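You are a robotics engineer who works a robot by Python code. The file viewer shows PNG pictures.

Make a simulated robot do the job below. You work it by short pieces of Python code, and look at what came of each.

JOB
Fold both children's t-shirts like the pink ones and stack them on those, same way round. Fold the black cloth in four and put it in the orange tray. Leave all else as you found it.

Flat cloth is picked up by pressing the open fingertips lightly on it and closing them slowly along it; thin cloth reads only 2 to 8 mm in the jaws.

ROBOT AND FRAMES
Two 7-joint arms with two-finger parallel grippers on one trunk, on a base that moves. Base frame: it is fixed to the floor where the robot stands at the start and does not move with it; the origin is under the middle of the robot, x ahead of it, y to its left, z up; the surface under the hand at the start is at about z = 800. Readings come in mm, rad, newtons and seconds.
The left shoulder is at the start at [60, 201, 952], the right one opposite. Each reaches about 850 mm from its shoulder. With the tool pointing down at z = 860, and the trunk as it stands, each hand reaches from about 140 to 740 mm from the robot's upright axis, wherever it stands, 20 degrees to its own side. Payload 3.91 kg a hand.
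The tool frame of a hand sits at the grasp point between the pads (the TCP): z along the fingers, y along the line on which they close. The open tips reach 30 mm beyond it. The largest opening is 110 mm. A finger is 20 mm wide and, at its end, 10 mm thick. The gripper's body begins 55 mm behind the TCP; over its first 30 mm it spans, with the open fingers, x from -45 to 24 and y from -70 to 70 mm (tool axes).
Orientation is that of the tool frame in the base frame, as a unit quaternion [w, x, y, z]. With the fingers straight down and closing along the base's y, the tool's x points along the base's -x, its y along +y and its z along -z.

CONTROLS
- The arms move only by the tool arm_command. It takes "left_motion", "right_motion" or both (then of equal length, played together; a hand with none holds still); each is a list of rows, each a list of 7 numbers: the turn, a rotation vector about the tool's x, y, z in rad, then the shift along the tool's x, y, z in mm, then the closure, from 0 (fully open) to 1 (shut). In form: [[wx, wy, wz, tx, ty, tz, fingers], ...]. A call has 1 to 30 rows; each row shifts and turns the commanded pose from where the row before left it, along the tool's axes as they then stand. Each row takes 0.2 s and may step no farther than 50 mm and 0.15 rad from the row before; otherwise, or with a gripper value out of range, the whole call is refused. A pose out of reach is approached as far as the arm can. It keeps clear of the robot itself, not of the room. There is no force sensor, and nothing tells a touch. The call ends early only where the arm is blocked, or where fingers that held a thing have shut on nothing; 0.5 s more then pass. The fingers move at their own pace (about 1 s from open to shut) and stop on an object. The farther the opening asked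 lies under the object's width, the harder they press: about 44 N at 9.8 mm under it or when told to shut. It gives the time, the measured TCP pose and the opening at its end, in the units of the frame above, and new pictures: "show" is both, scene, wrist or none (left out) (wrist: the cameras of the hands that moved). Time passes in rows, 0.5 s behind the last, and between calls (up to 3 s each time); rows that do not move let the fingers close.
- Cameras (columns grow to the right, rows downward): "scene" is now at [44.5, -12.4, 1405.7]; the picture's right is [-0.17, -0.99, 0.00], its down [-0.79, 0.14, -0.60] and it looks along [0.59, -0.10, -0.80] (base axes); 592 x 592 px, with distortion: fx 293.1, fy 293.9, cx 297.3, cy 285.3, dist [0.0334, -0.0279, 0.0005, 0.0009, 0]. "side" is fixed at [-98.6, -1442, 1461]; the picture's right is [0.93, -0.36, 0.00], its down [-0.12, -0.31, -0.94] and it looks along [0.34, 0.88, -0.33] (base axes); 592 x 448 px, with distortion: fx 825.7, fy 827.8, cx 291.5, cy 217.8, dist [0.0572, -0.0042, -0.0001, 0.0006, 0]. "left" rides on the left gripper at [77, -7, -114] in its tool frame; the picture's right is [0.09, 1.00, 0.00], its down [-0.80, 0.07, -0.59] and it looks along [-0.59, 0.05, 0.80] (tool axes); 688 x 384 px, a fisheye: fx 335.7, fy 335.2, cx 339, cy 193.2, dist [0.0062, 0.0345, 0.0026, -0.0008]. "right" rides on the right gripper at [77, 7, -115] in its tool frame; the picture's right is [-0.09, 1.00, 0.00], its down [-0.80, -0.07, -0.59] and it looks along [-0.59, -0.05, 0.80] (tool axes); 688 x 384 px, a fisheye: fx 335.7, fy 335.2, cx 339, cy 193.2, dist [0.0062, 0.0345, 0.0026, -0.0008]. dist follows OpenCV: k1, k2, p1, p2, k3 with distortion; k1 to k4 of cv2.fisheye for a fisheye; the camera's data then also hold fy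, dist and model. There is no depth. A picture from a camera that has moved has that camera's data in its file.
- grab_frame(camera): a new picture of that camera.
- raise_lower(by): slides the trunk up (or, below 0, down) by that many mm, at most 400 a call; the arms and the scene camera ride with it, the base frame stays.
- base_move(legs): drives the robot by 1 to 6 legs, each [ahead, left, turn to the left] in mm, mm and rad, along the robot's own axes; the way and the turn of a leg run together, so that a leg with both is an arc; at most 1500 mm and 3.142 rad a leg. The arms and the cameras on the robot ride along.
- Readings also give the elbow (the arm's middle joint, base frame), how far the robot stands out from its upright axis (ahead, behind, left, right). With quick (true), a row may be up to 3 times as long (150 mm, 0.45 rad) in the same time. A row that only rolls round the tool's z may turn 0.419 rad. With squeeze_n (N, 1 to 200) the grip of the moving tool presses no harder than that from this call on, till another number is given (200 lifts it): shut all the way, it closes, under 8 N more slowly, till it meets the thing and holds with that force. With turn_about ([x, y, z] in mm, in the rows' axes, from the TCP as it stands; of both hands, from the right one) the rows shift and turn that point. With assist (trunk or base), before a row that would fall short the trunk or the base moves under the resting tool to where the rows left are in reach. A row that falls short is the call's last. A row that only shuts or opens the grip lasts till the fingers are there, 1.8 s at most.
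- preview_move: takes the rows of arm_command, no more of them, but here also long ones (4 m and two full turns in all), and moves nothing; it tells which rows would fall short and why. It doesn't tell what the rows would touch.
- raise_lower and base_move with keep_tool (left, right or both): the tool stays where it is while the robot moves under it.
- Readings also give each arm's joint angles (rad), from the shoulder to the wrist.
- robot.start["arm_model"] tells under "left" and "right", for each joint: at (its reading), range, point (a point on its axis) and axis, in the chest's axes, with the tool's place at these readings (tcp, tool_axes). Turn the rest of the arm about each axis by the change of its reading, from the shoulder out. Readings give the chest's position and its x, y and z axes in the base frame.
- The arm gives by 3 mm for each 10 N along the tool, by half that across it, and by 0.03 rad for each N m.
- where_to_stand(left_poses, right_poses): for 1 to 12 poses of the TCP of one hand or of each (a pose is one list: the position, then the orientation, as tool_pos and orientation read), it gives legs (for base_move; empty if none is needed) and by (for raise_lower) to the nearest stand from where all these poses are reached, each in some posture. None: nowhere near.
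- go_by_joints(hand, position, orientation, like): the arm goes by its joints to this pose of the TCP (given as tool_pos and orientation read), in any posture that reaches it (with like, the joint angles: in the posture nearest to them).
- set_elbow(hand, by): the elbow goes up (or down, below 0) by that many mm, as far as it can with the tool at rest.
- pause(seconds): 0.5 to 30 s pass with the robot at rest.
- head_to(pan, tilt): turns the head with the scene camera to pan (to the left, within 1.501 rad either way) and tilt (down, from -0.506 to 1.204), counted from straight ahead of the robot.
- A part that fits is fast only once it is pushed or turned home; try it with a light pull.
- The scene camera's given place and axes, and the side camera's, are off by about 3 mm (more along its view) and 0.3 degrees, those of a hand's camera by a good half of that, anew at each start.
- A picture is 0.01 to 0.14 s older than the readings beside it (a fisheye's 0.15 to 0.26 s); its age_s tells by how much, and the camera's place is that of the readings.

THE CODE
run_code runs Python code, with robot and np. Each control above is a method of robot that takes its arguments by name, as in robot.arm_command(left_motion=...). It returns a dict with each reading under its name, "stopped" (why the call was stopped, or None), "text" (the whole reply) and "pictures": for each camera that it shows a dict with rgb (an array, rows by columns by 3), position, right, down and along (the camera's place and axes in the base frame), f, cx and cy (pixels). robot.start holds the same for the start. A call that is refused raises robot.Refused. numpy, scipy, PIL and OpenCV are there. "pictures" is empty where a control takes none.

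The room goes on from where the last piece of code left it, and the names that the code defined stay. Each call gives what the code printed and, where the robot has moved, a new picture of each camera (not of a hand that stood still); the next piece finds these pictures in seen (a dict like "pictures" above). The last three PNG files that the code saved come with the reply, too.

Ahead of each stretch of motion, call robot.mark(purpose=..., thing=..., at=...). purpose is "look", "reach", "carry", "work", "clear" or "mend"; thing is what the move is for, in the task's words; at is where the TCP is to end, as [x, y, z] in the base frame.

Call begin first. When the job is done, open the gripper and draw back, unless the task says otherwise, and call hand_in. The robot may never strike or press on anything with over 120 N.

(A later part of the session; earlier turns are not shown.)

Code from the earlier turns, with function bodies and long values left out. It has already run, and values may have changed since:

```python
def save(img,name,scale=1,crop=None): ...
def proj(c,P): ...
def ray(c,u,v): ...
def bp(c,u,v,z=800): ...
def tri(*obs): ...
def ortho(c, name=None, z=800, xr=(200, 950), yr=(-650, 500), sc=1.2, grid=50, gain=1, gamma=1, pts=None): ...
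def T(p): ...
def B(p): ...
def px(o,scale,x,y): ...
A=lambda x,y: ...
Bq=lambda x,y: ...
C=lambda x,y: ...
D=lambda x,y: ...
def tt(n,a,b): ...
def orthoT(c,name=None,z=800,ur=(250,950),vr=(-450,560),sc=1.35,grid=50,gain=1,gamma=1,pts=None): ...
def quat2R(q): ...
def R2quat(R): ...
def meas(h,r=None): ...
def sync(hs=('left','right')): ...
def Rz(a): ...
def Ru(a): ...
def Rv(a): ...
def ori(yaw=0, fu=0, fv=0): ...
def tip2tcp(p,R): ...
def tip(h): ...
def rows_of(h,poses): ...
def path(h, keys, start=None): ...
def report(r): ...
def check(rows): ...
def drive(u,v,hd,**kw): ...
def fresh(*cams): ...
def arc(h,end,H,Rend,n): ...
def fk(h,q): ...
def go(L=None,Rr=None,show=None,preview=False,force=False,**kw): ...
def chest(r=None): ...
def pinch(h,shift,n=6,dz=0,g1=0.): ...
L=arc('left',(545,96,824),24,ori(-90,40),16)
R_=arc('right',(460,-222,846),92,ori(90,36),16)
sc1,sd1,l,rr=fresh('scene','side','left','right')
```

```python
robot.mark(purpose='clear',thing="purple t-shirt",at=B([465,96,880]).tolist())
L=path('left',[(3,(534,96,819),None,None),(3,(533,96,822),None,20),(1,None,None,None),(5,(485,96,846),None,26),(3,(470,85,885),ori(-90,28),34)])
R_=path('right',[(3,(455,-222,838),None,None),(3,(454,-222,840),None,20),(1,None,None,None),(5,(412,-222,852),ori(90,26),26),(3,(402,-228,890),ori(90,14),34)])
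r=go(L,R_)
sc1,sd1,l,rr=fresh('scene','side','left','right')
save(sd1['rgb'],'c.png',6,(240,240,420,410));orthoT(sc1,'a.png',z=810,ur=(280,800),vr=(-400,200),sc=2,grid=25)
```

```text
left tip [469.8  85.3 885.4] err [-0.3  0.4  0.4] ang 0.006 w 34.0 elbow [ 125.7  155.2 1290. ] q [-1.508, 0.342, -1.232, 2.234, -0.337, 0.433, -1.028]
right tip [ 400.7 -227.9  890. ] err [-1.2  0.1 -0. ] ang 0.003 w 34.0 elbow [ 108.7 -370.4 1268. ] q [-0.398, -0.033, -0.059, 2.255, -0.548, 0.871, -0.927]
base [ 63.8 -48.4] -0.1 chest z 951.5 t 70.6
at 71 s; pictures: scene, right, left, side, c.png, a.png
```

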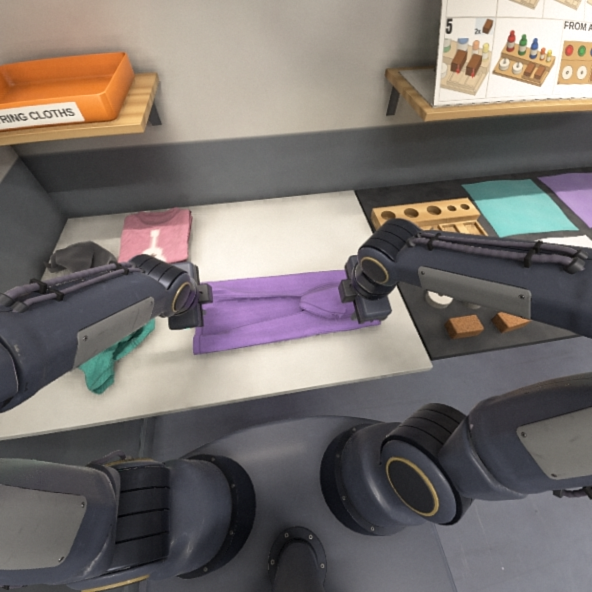

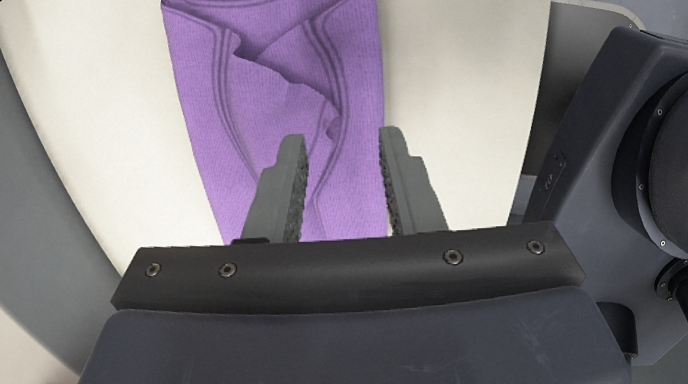

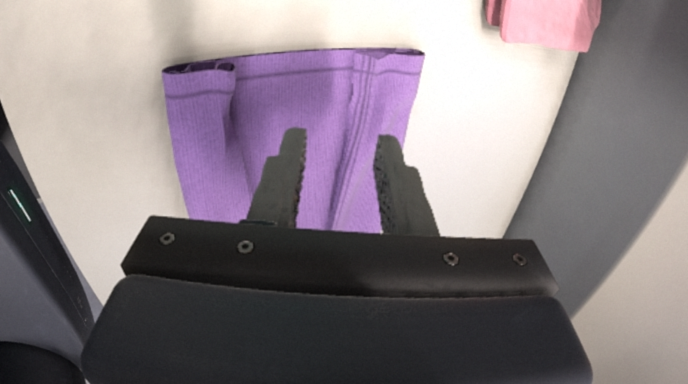

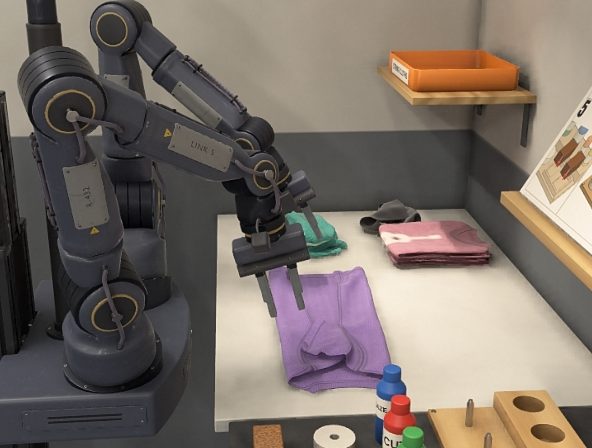

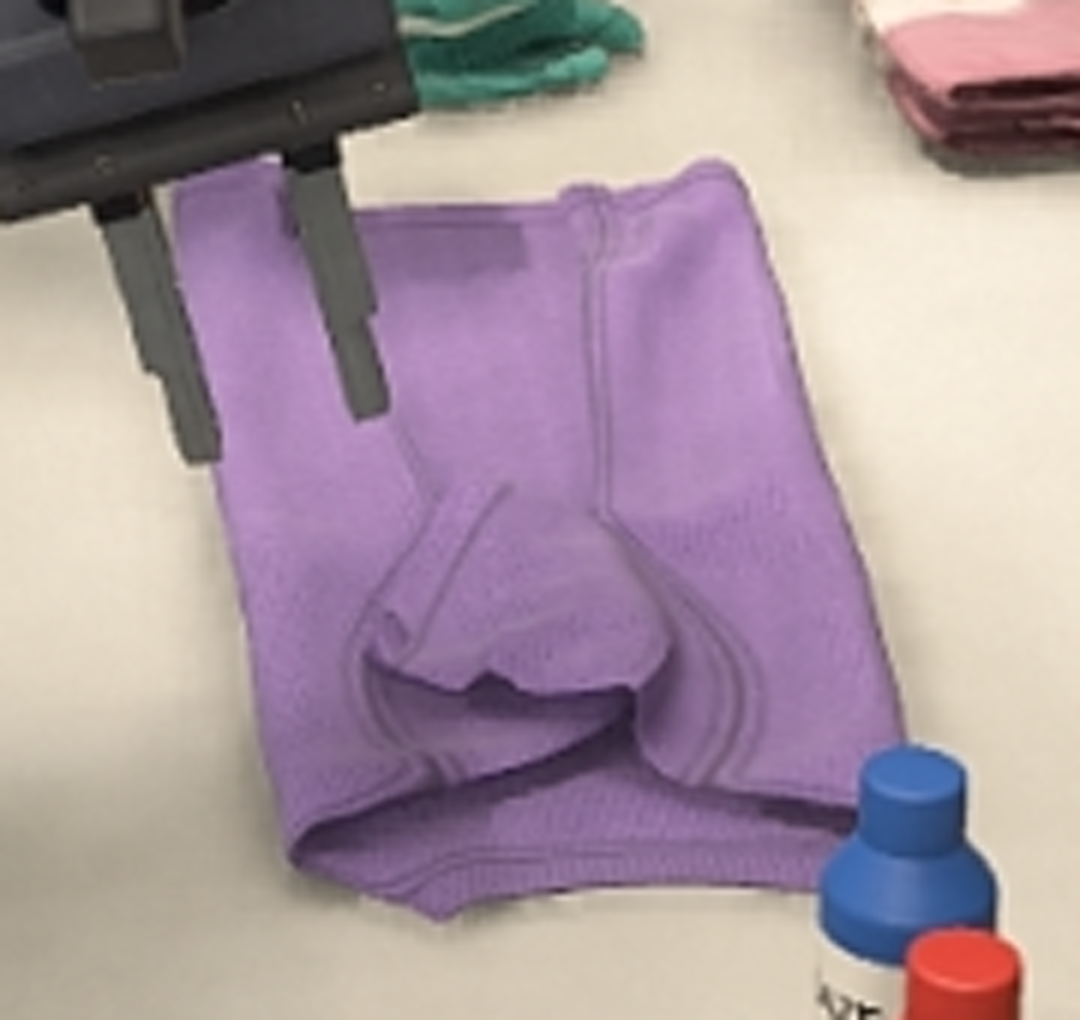

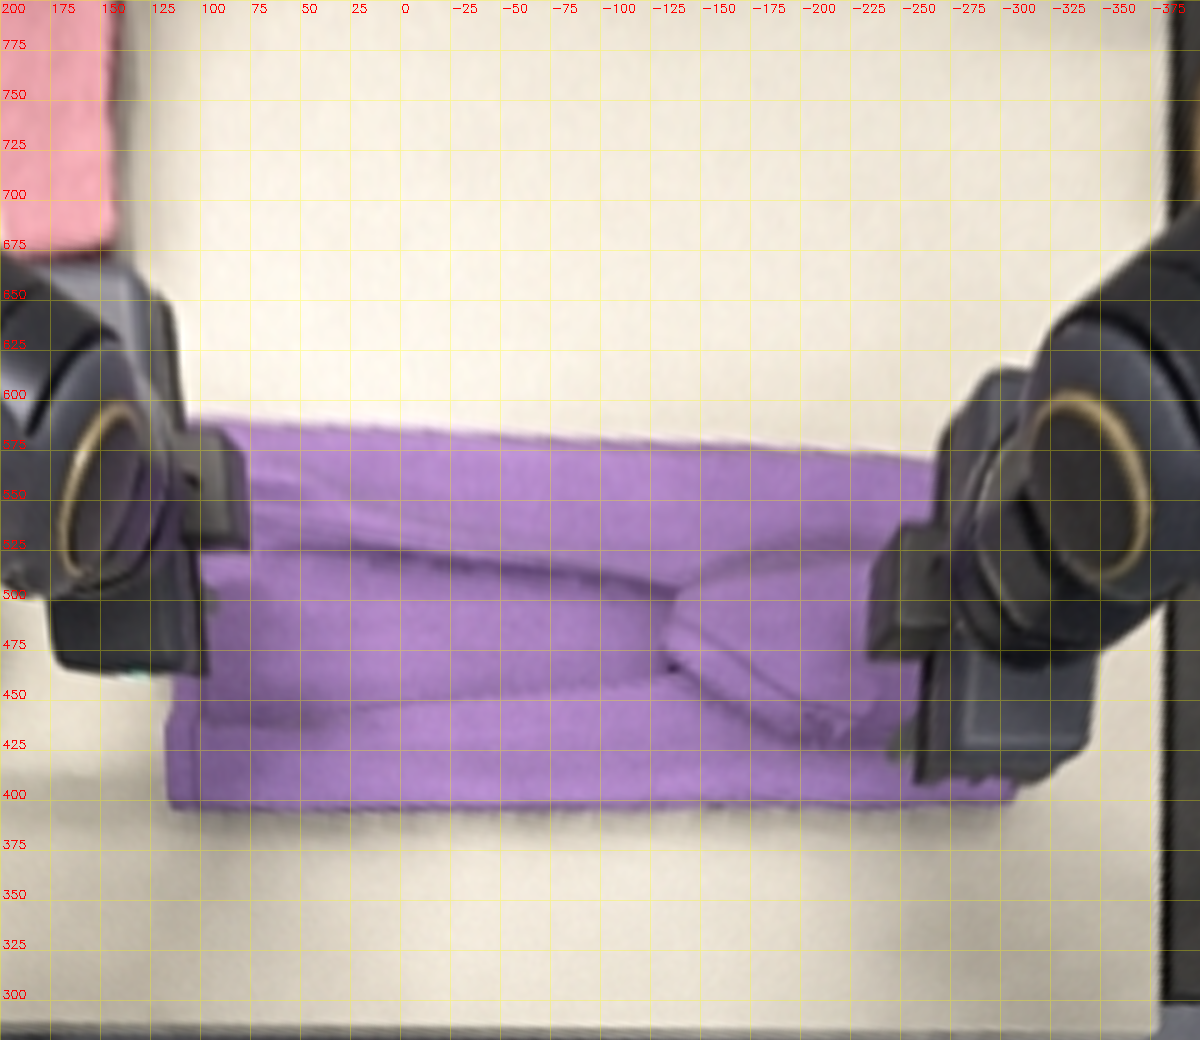

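```python
robot.mark(purpose='reach',thing="purple t-shirt, hem corners",at=B([423,98,830]).tolist())
L=path('left',[(6,(425,110,875),ori(-42,12,-3),38),(6,(423,99,842),ori(0,0,-7),38),(2,None,None,None)])
R_=path('right',[(6,(530,-110,890),ori(130,6,-3),38),(5,(556,60,870),ori(165,0,-6),38),(3,(554,99,842),ori(180,0,-7),38)])
go(L,R_,preview=True)
r=go(L,R_)
sc1,sd1,l,rr=fresh('scene','side','left','right')
orthoT(l,'a.png',z=812,ur=(370,610),vr=(20,160),sc=4,grid=10);orthoT(rr,'b.png',z=812,ur=(370,610),vr=(20,160),sc=4,grid=10);save(sd1['rgb'],'c.png',6,(240,240,420,410))
```

```text
left 14 rows; max (11.7, 0.15)
right 14 rows; max (41.0, 0.125)
every row is in reach
left tip [423.1 100.6 841.7] err [ 0.1  1.6 -0.3] ang 0.005 w 36.8 elbow [ 186.4   89.6 1277. ] q [-1.194, 0.574, -1.25, 2.086, 0.408, 0.895, -0.271]
right tip [553.7  98.4 841.3] err [-0.3 -0.5 -0.7] ang 0.004 w 36.8 elbow [ 368.8 -118.8 1138. ] q [-0.644, 1.178, 0.239, 0.89, -0.557, 1.47, -2.196]
base [ 63.8 -48.4] -0.1 chest z 951.7 t 74.4
at 74 s; pictures: scene, right, left, side, a.png, b.png, c.png
```

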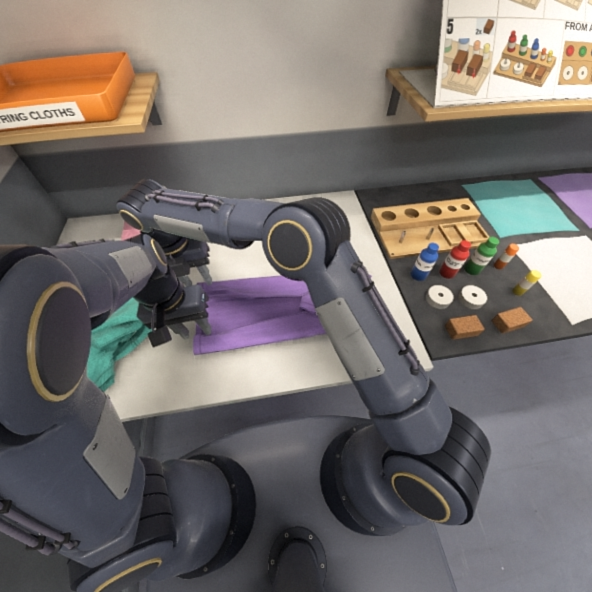

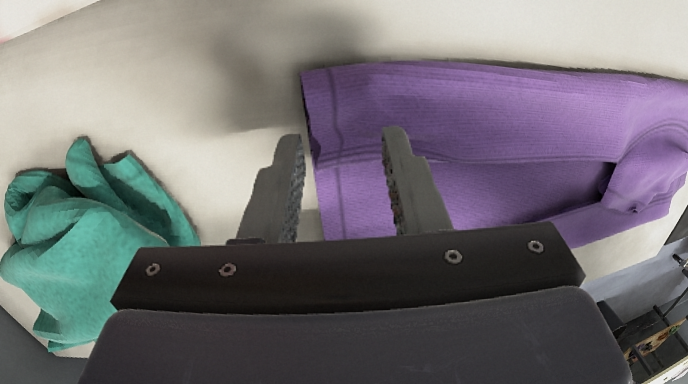

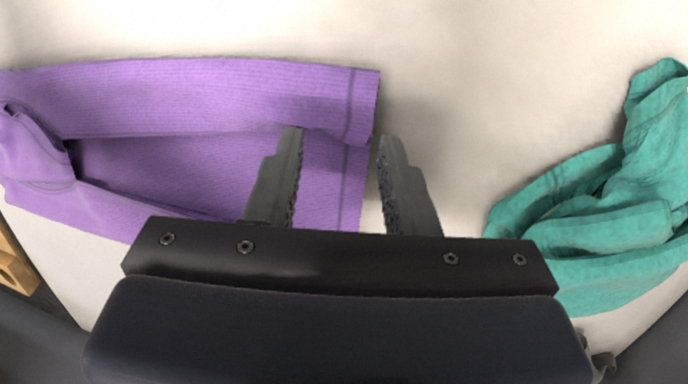

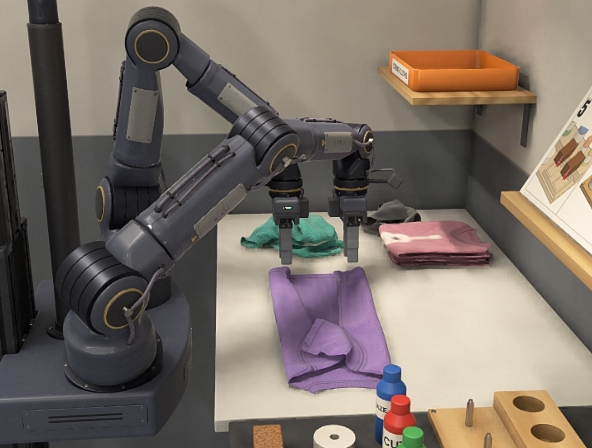

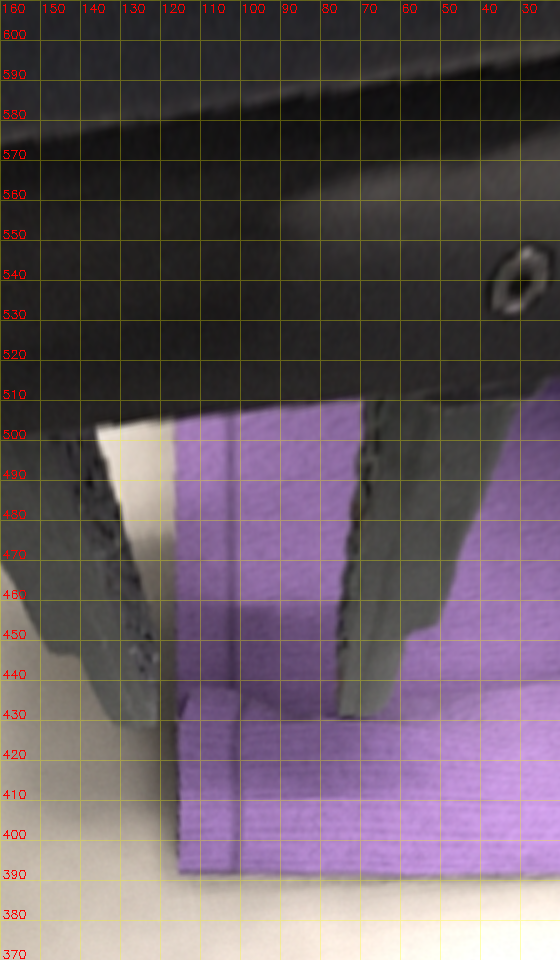

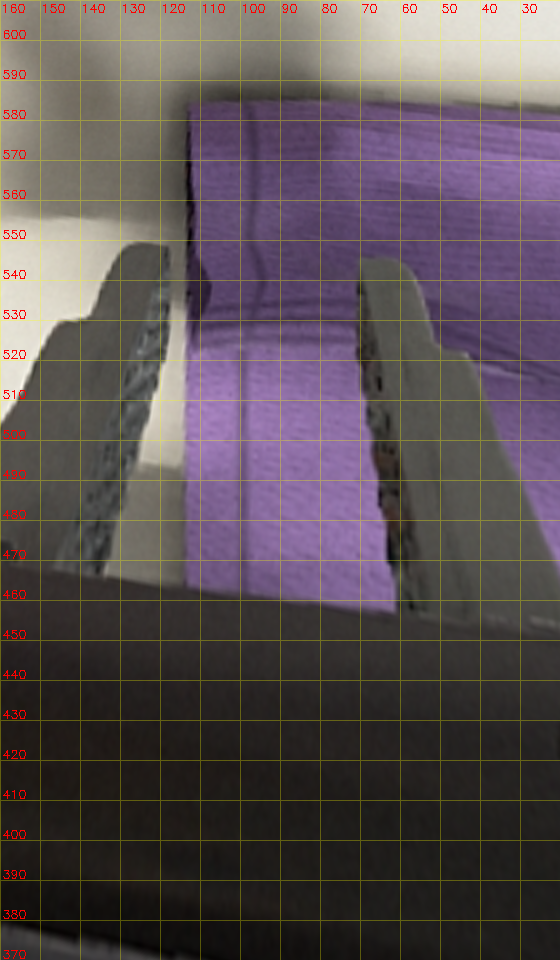

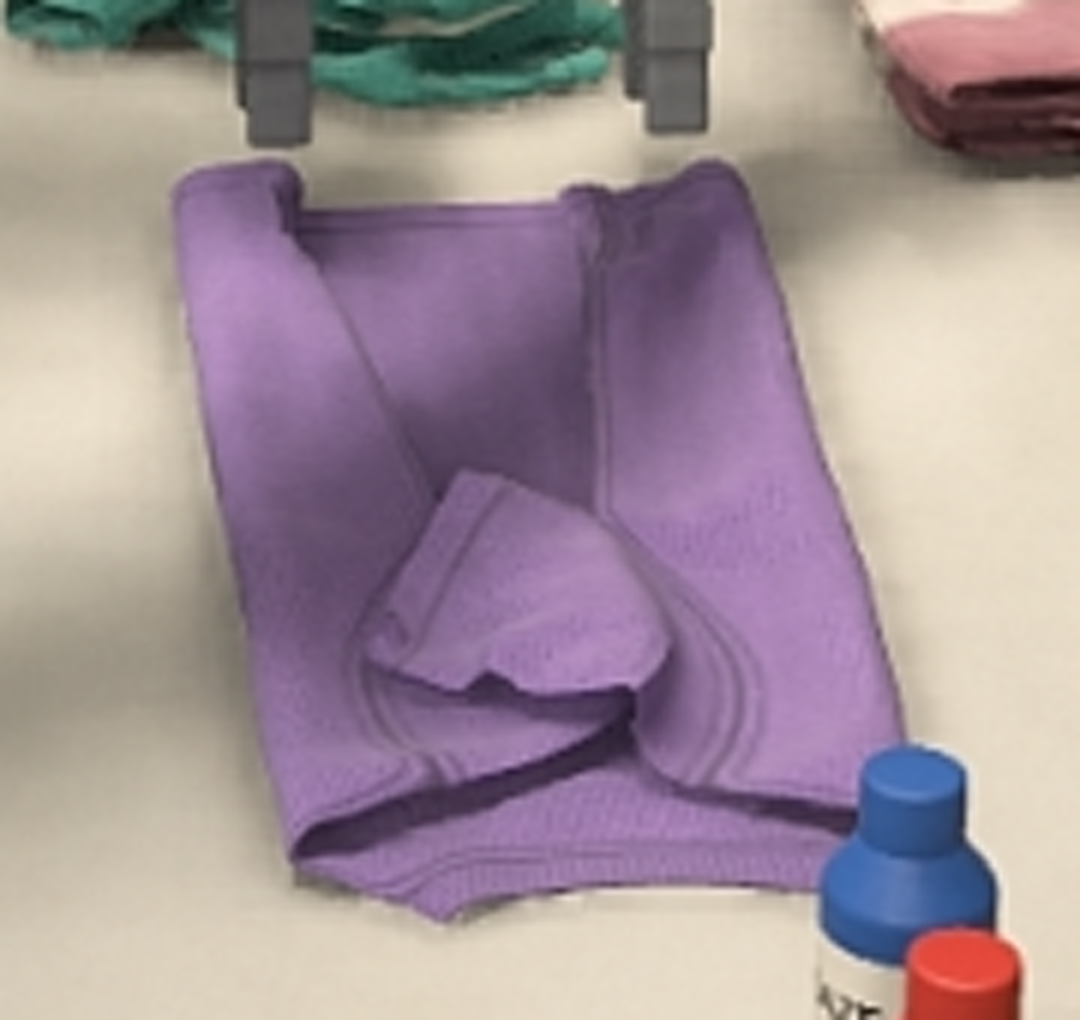

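```python
L=path('left',[(3,(417,99,812),None,None),(3,(417,99,801.5),None,None)]);R_=path('right',[(3,(554,98.5,812),None,None),(3,(554,98.5,801.5),None,None)])
go(L,R_)
robot.mark(purpose='work',thing="purple t-shirt: fold the hem up to the collar",at=B([417,-300,860]).tolist())
r=go(pinch('left',(0,-16,0),n=6,dz=-1.5),pinch('right',(0,-16,0),n=6,dz=-1.5))
L=path('left',[(3,(417,77,835),None,None),(6,(418,25,915),ori(0,4,-3),None),(3,(419,-15,945),ori(0,7,0),None)])
R_=path('right',[(3,(554,77,835),None,None),(6,(553,25,915),ori(180,3,-3),None),(3,(552,-15,945),ori(180,3,0),None)])
r=go(L,R_)
sc1,sd1,l,rr=fresh('scene','side','left','right')
save(sd1['rgb'],'c.png',5,(220,180,440,410))
```

```text
left tip [416.3 100.1 803.4] err [-0.6  1.   1.9] ang 0.007 w 36.8 elbow [ 212.8   84.7 1270. ] q [-1.073, 0.62, -1.131, 2.15, 0.482, 0.764, -0.346]
right tip [553.3  98.2 803.4] err [-0.7 -0.4  1.9] ang 0.006 w 36.8 elbow [ 376.5 -116.6 1126. ] q [-0.625, 1.215, 0.229, 0.941, -0.571, 1.379, -2.173]
base [ 63.8 -48.4] -0.1 chest z 952.1 t 75.9
left tip [416.9  84.4 802.9] err [-0.1  1.4  2.9] ang 0.004 w 8.4 elbow [ 209.8   73.5 1268. ] q [-1.11, 0.649, -1.124, 2.145, 0.518, 0.766, -0.325]
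right tip [553.2  82.5 802.9] err [-0.9 -0.   2.9] ang 0.003 w 6.8 elbow [ 376.9 -129.  1134. ] q [-0.6, 1.178, 0.225, 1.005, -0.574, 1.353, -2.176]
base [ 63.8 -48.4] -0.1 chest z 951.8 t 77.7
left tip [418.5 -13.9 945.3] err [-0.5  1.2  0.3] ang 0.007 w 3.6 elbow [  92.8   35.3 1268. ] q [-1.688, 0.707, -1.4, 1.857, 0.358, 1.161, 0.164]
right tip [551.2 -15.6 944.2] err [-0.7 -0.4 -0.8] ang 0.006 w 6.8 elbow [ 325.8 -239.6 1219. ] q [-0.456, 0.749, 0.293, 1.225, -0.51, 1.414, -2.32]
base [ 63.8 -48.4] -0.1 chest z 951.5 t 81.5
at 82 s; pictures: scene, right, left, side, c.png
```

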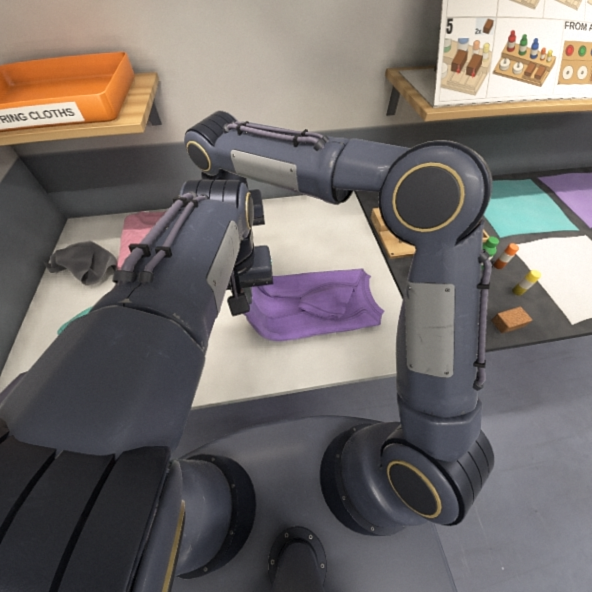

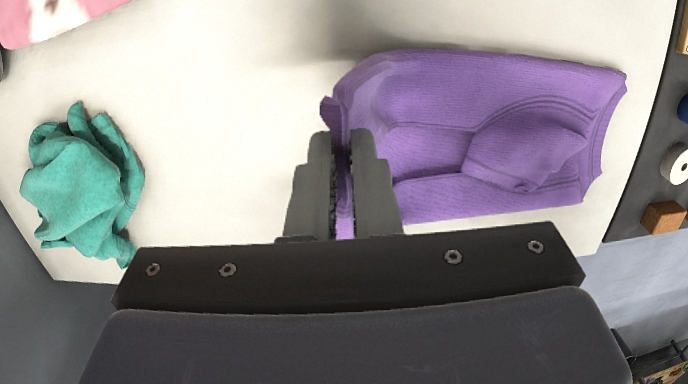

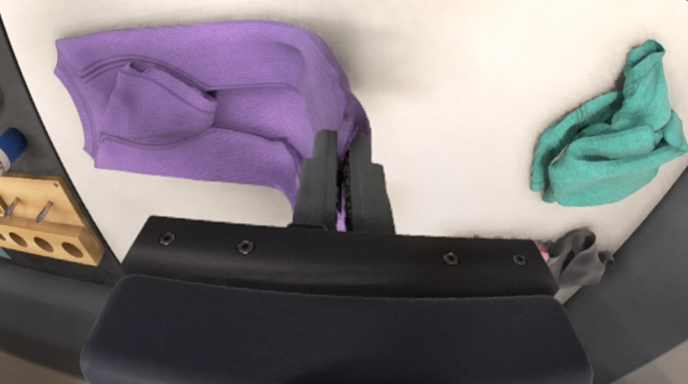

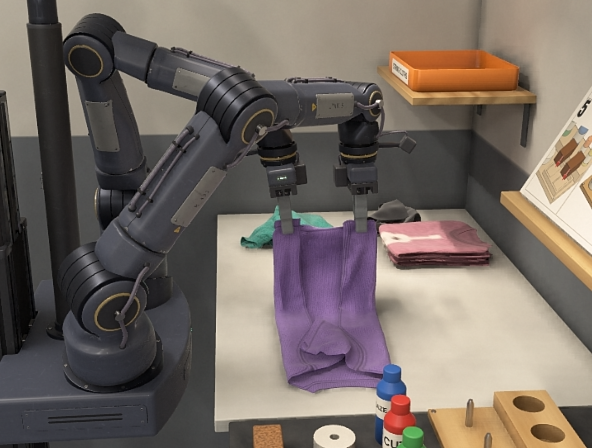

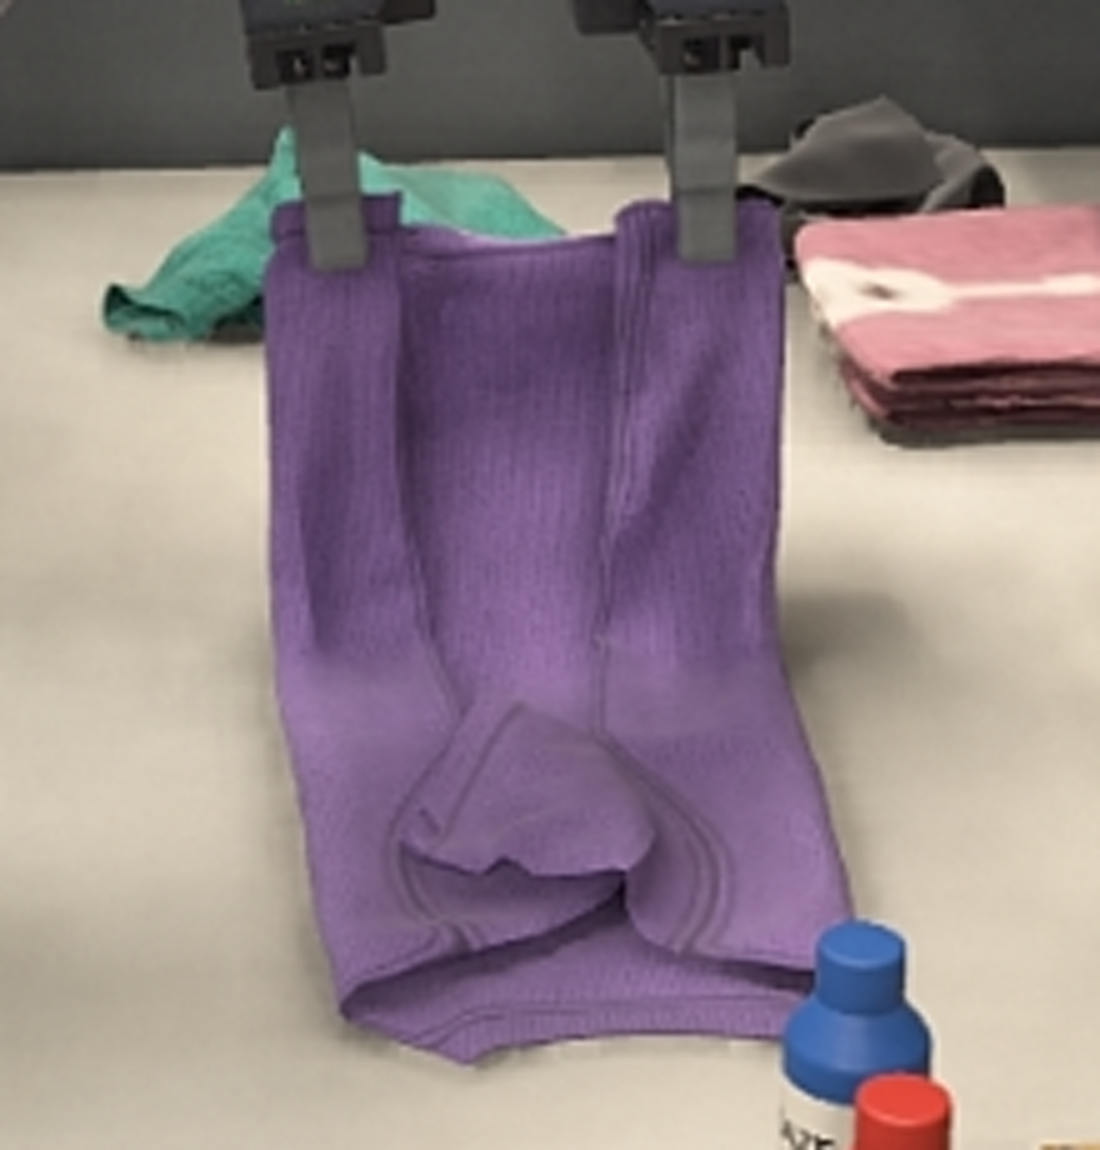

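```python
r=drive(64,-183,0)
p,R=meas('left');print(tip('left'),tip('right'))
L=path('left',[(5,(421,-215,895),ori(0,10,12),None),(5,(422,-272,852),ori(0,10,24),None)])
R_=path('right',[(5,(551,-215,895),ori(180,2,12),None),(5,(549,-272,852),ori(180,0,24),None)])
go(L,R_,preview=True)
```

```text
left tip [ 418.8 -146.5  945.2] err [0. 0. 0.] ang 0.000 w 3.6 elbow [  93.   -97.9 1268. ] q [-1.688, 0.707, -1.4, 1.857, 0.358, 1.161, 0.164]
right tip [ 551.7 -147.3  944.3] err [0. 0. 0.] ang 0.000 w 6.8 elbow [ 327.2 -373.5 1219. ] q [-0.452, 0.747, 0.295, 1.227, -0.508, 1.41, -2.321]
base [  58.9 -181.7] 0.4 chest z 951.5 t 87.1
[ 418.76813293 -146.48790124  945.22199822] [ 551.66744496 -147.32469557  944.33804845]
left 10 rows; max (19.2, 0.044)
right 10 rows; max (18.8, 0.042)
every row is in reach
at 87 s; pictures: scene, right, left, side
```

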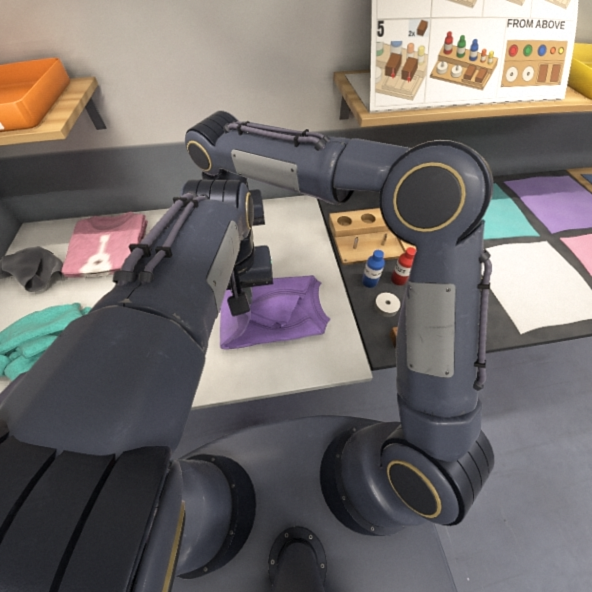

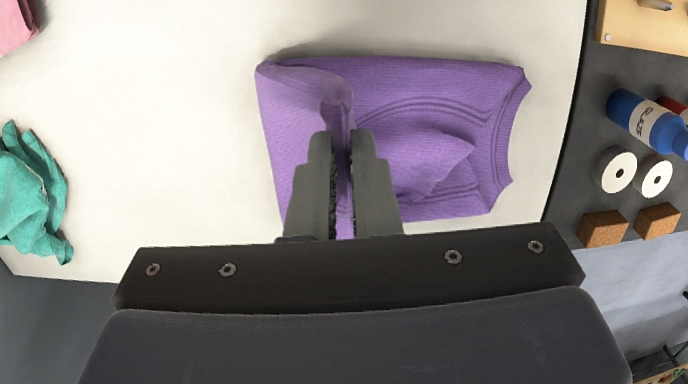

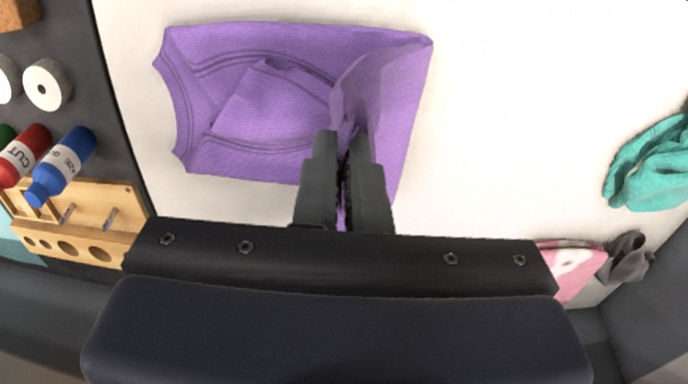

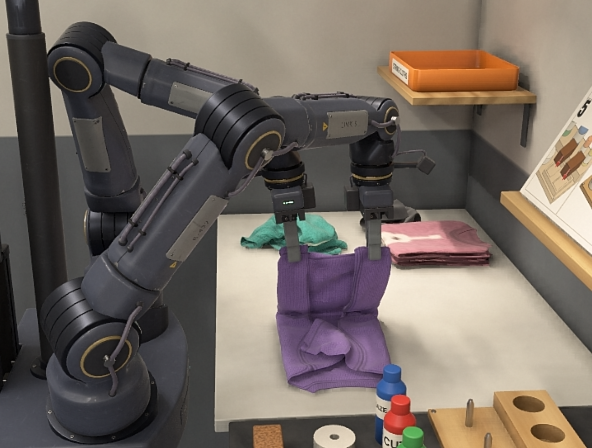

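```python
l,rr=fresh('left','right')
orthoT(l,'a.png',z=812,ur=(360,610),vr=(-370,-50),sc=3,grid=10);orthoT(rr,'b.png',z=812,ur=(360,610),vr=(-370,-50),sc=3,grid=10)
L=path('left',[(5,(418,-215,892),ori(0,10,12),None),(5,(417,-268,850),ori(0,10,24),None)])
R_=path('right',[(5,(548,-215,892),ori(180,2,12),None),(5,(545,-268,850),ori(180,0,24),None)])
r=go(L,R_)
l,rr,sd1=fresh('left','right','side')
orthoT(rr,'c.png',z=812,ur=(360,610),vr=(-370,-50),sc=3,grid=10)
```

```text
left tip [ 417.  -267.9  849.2] err [-0.   0.1 -0.8] ang 0.002 w 3.6 elbow [ 134.7 -212.9 1196. ] q [-1.52, 1.11, -0.848, 1.522, 0.119, 1.227, 0.7]
right tip [ 544.9 -268.4  850.7] err [-0.2 -0.4  0.7] ang 0.004 w 6.4 elbow [ 304.2 -509.4 1205. ] q [0.175, 0.585, 0.429, 1.665, -0.209, 0.925, -2.822]
base [  58.9 -181.8] 0.4 chest z 951.2 t 90.2
at 90 s; pictures: scene, right, left, side, a.png, b.png, c.png
```

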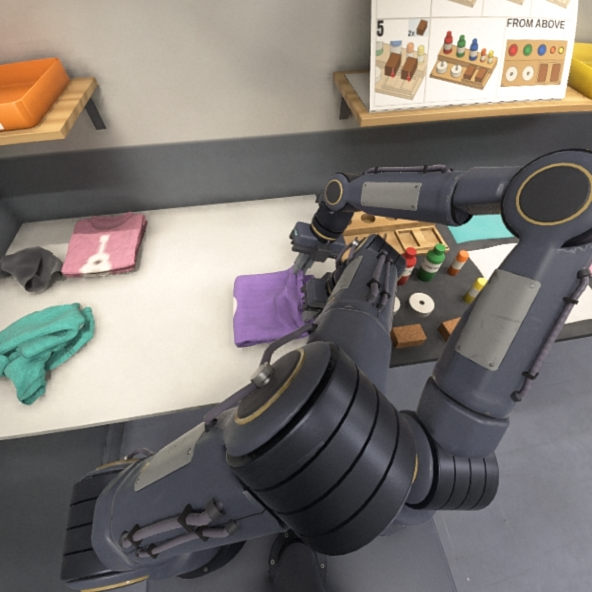

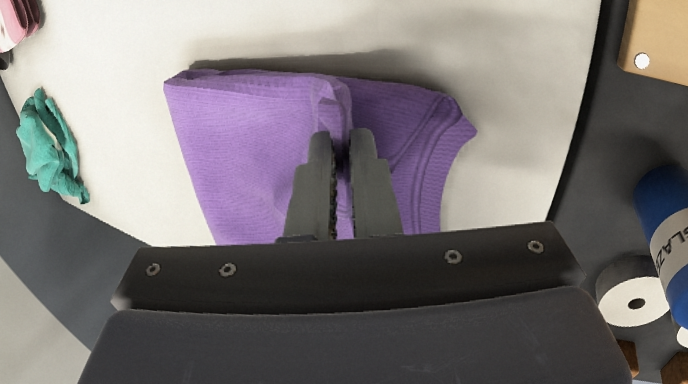

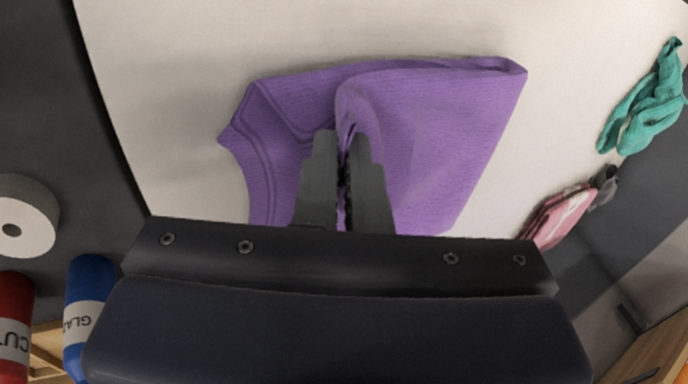

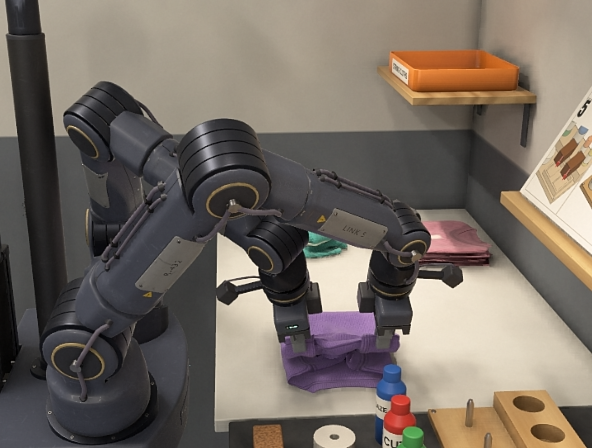

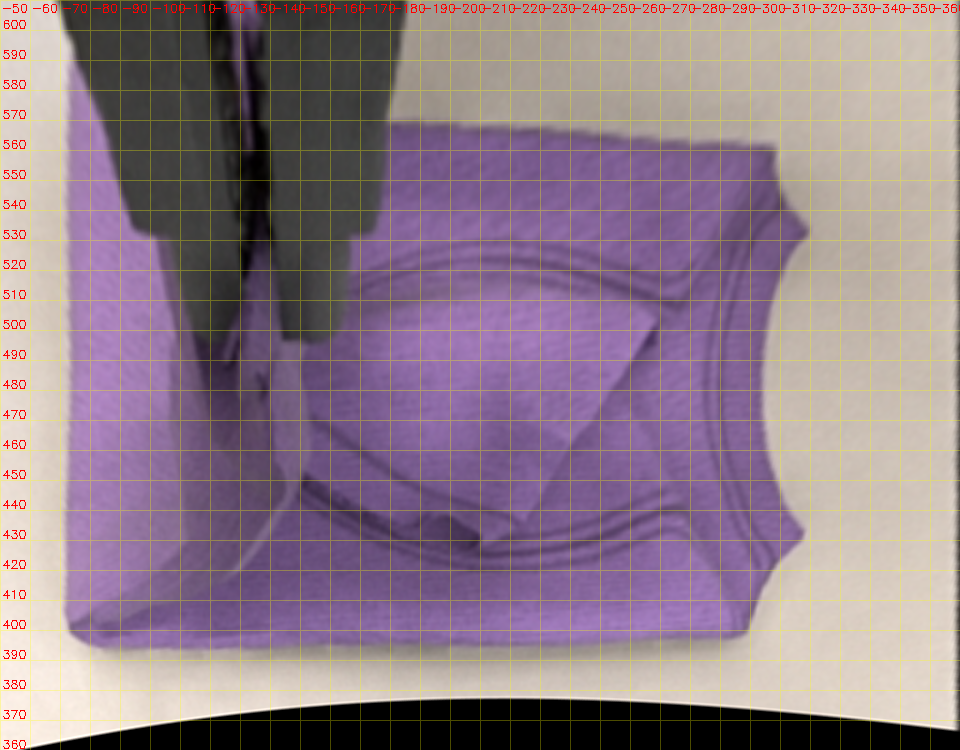

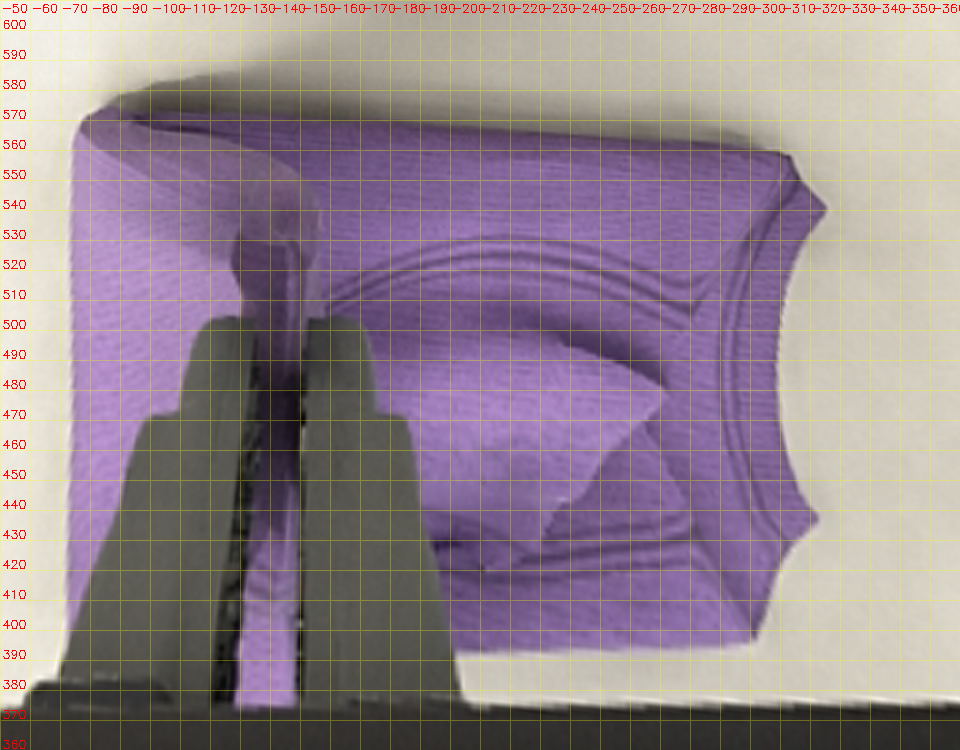

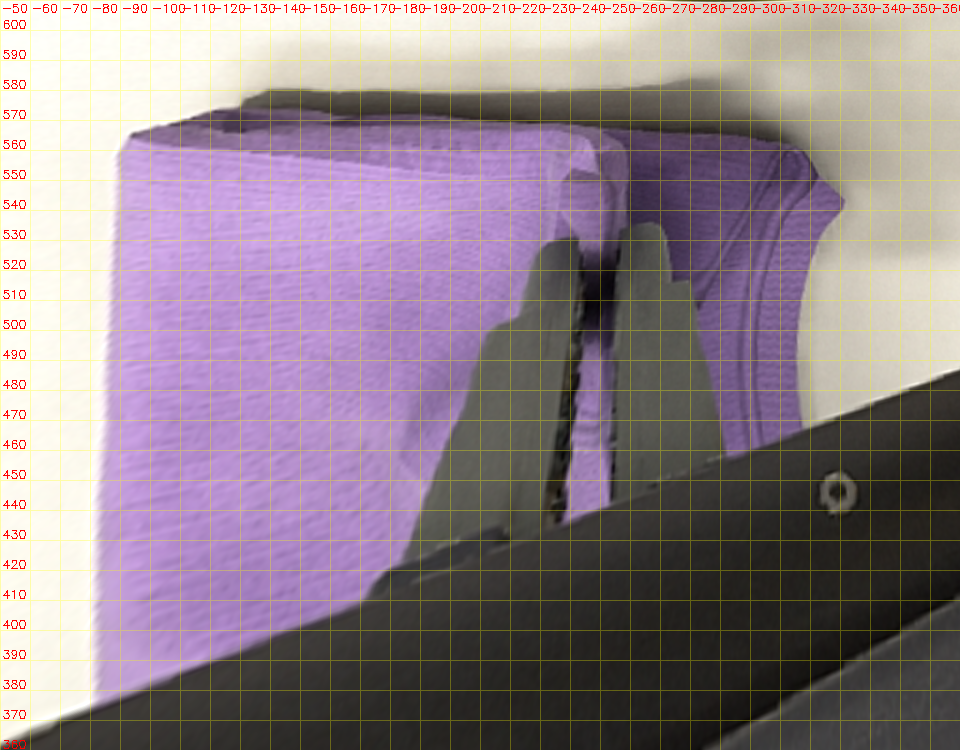

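```python
robot.mark(purpose='clear',thing="purple t-shirt",at=B([420,-290,920]).tolist())
L=path('left',[(3,(417,-275,833),None,None),(3,(417,-277,834),None,22),(1,None,None,None),(4,(417,-308,858),ori(0,10,20),28),(3,(418,-290,900),ori(0,9,12),40)])
R_=path('right',[(3,(545,-275,833),None,None),(3,(545,-277,834),None,24),(1,None,None,None),(4,(545,-308,858),ori(180,0,20),28),(3,(546,-290,900),ori(180,0,12),40)])
r=go(L,R_)
robot.mark(purpose='reach',thing="purple t-shirt, fold end",at=B([420,-115,830]).tolist())
L=path('left',[(7,(420,-118,885),ori(0,2,-8),50)]);R_=path('right',[(7,(546,-118,885),ori(180,0,-8),50)])
r=go(L,R_)
l,rr,sd1=fresh('left','right','side')
orthoT(l,'a.png',z=825,ur=(360,610),vr=(-370,-50),sc=3,grid=10);orthoT(rr,'b.png',z=825,ur=(360,610),vr=(-370,-50),sc=3,grid=10);save(sd1['rgb'],'c.png',7,(250,270,420,410))
```

```text
left tip [ 417.6 -290.2  899.6] err [-0.3 -0.2 -0.4] ang 0.005 w 39.6 elbow [ 136.3 -171.8 1230. ] q [-1.51, 0.953, -0.857, 1.499, 0.18, 1.236, 0.668]
right tip [ 546.3 -289.3  900.3] err [0.2 0.7 0.3] ang 0.003 w 40.4 elbow [ 287.6 -488.1 1226. ] q [0.03, 0.517, 0.382, 1.56, -0.353, 1.159, -2.674]
base [  58.9 -181.8] 0.4 chest z 951.5 t 99.0
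left tip [ 420.7 -117.6  884.8] err [ 0.8  0.3 -0.2] ang 0.008 w 49.6 elbow [ 161.3   -3.1 1286. ] q [-1.265, 0.436, -0.951, 1.995, 0.175, 0.934, 0.232]
right tip [ 546.6 -118.   884.9] err [ 0.8  0.  -0.1] ang 0.005 w 50.4 elbow [ 356.7 -324.4 1186. ] q [-0.517, 0.937, 0.286, 1.15, -0.59, 1.466, -2.222]
base [  58.9 -181.8] 0.4 chest z 951.4 t 101.8
at 102 s; pictures: scene, right, left, side, a.png, b.png, c.png
```

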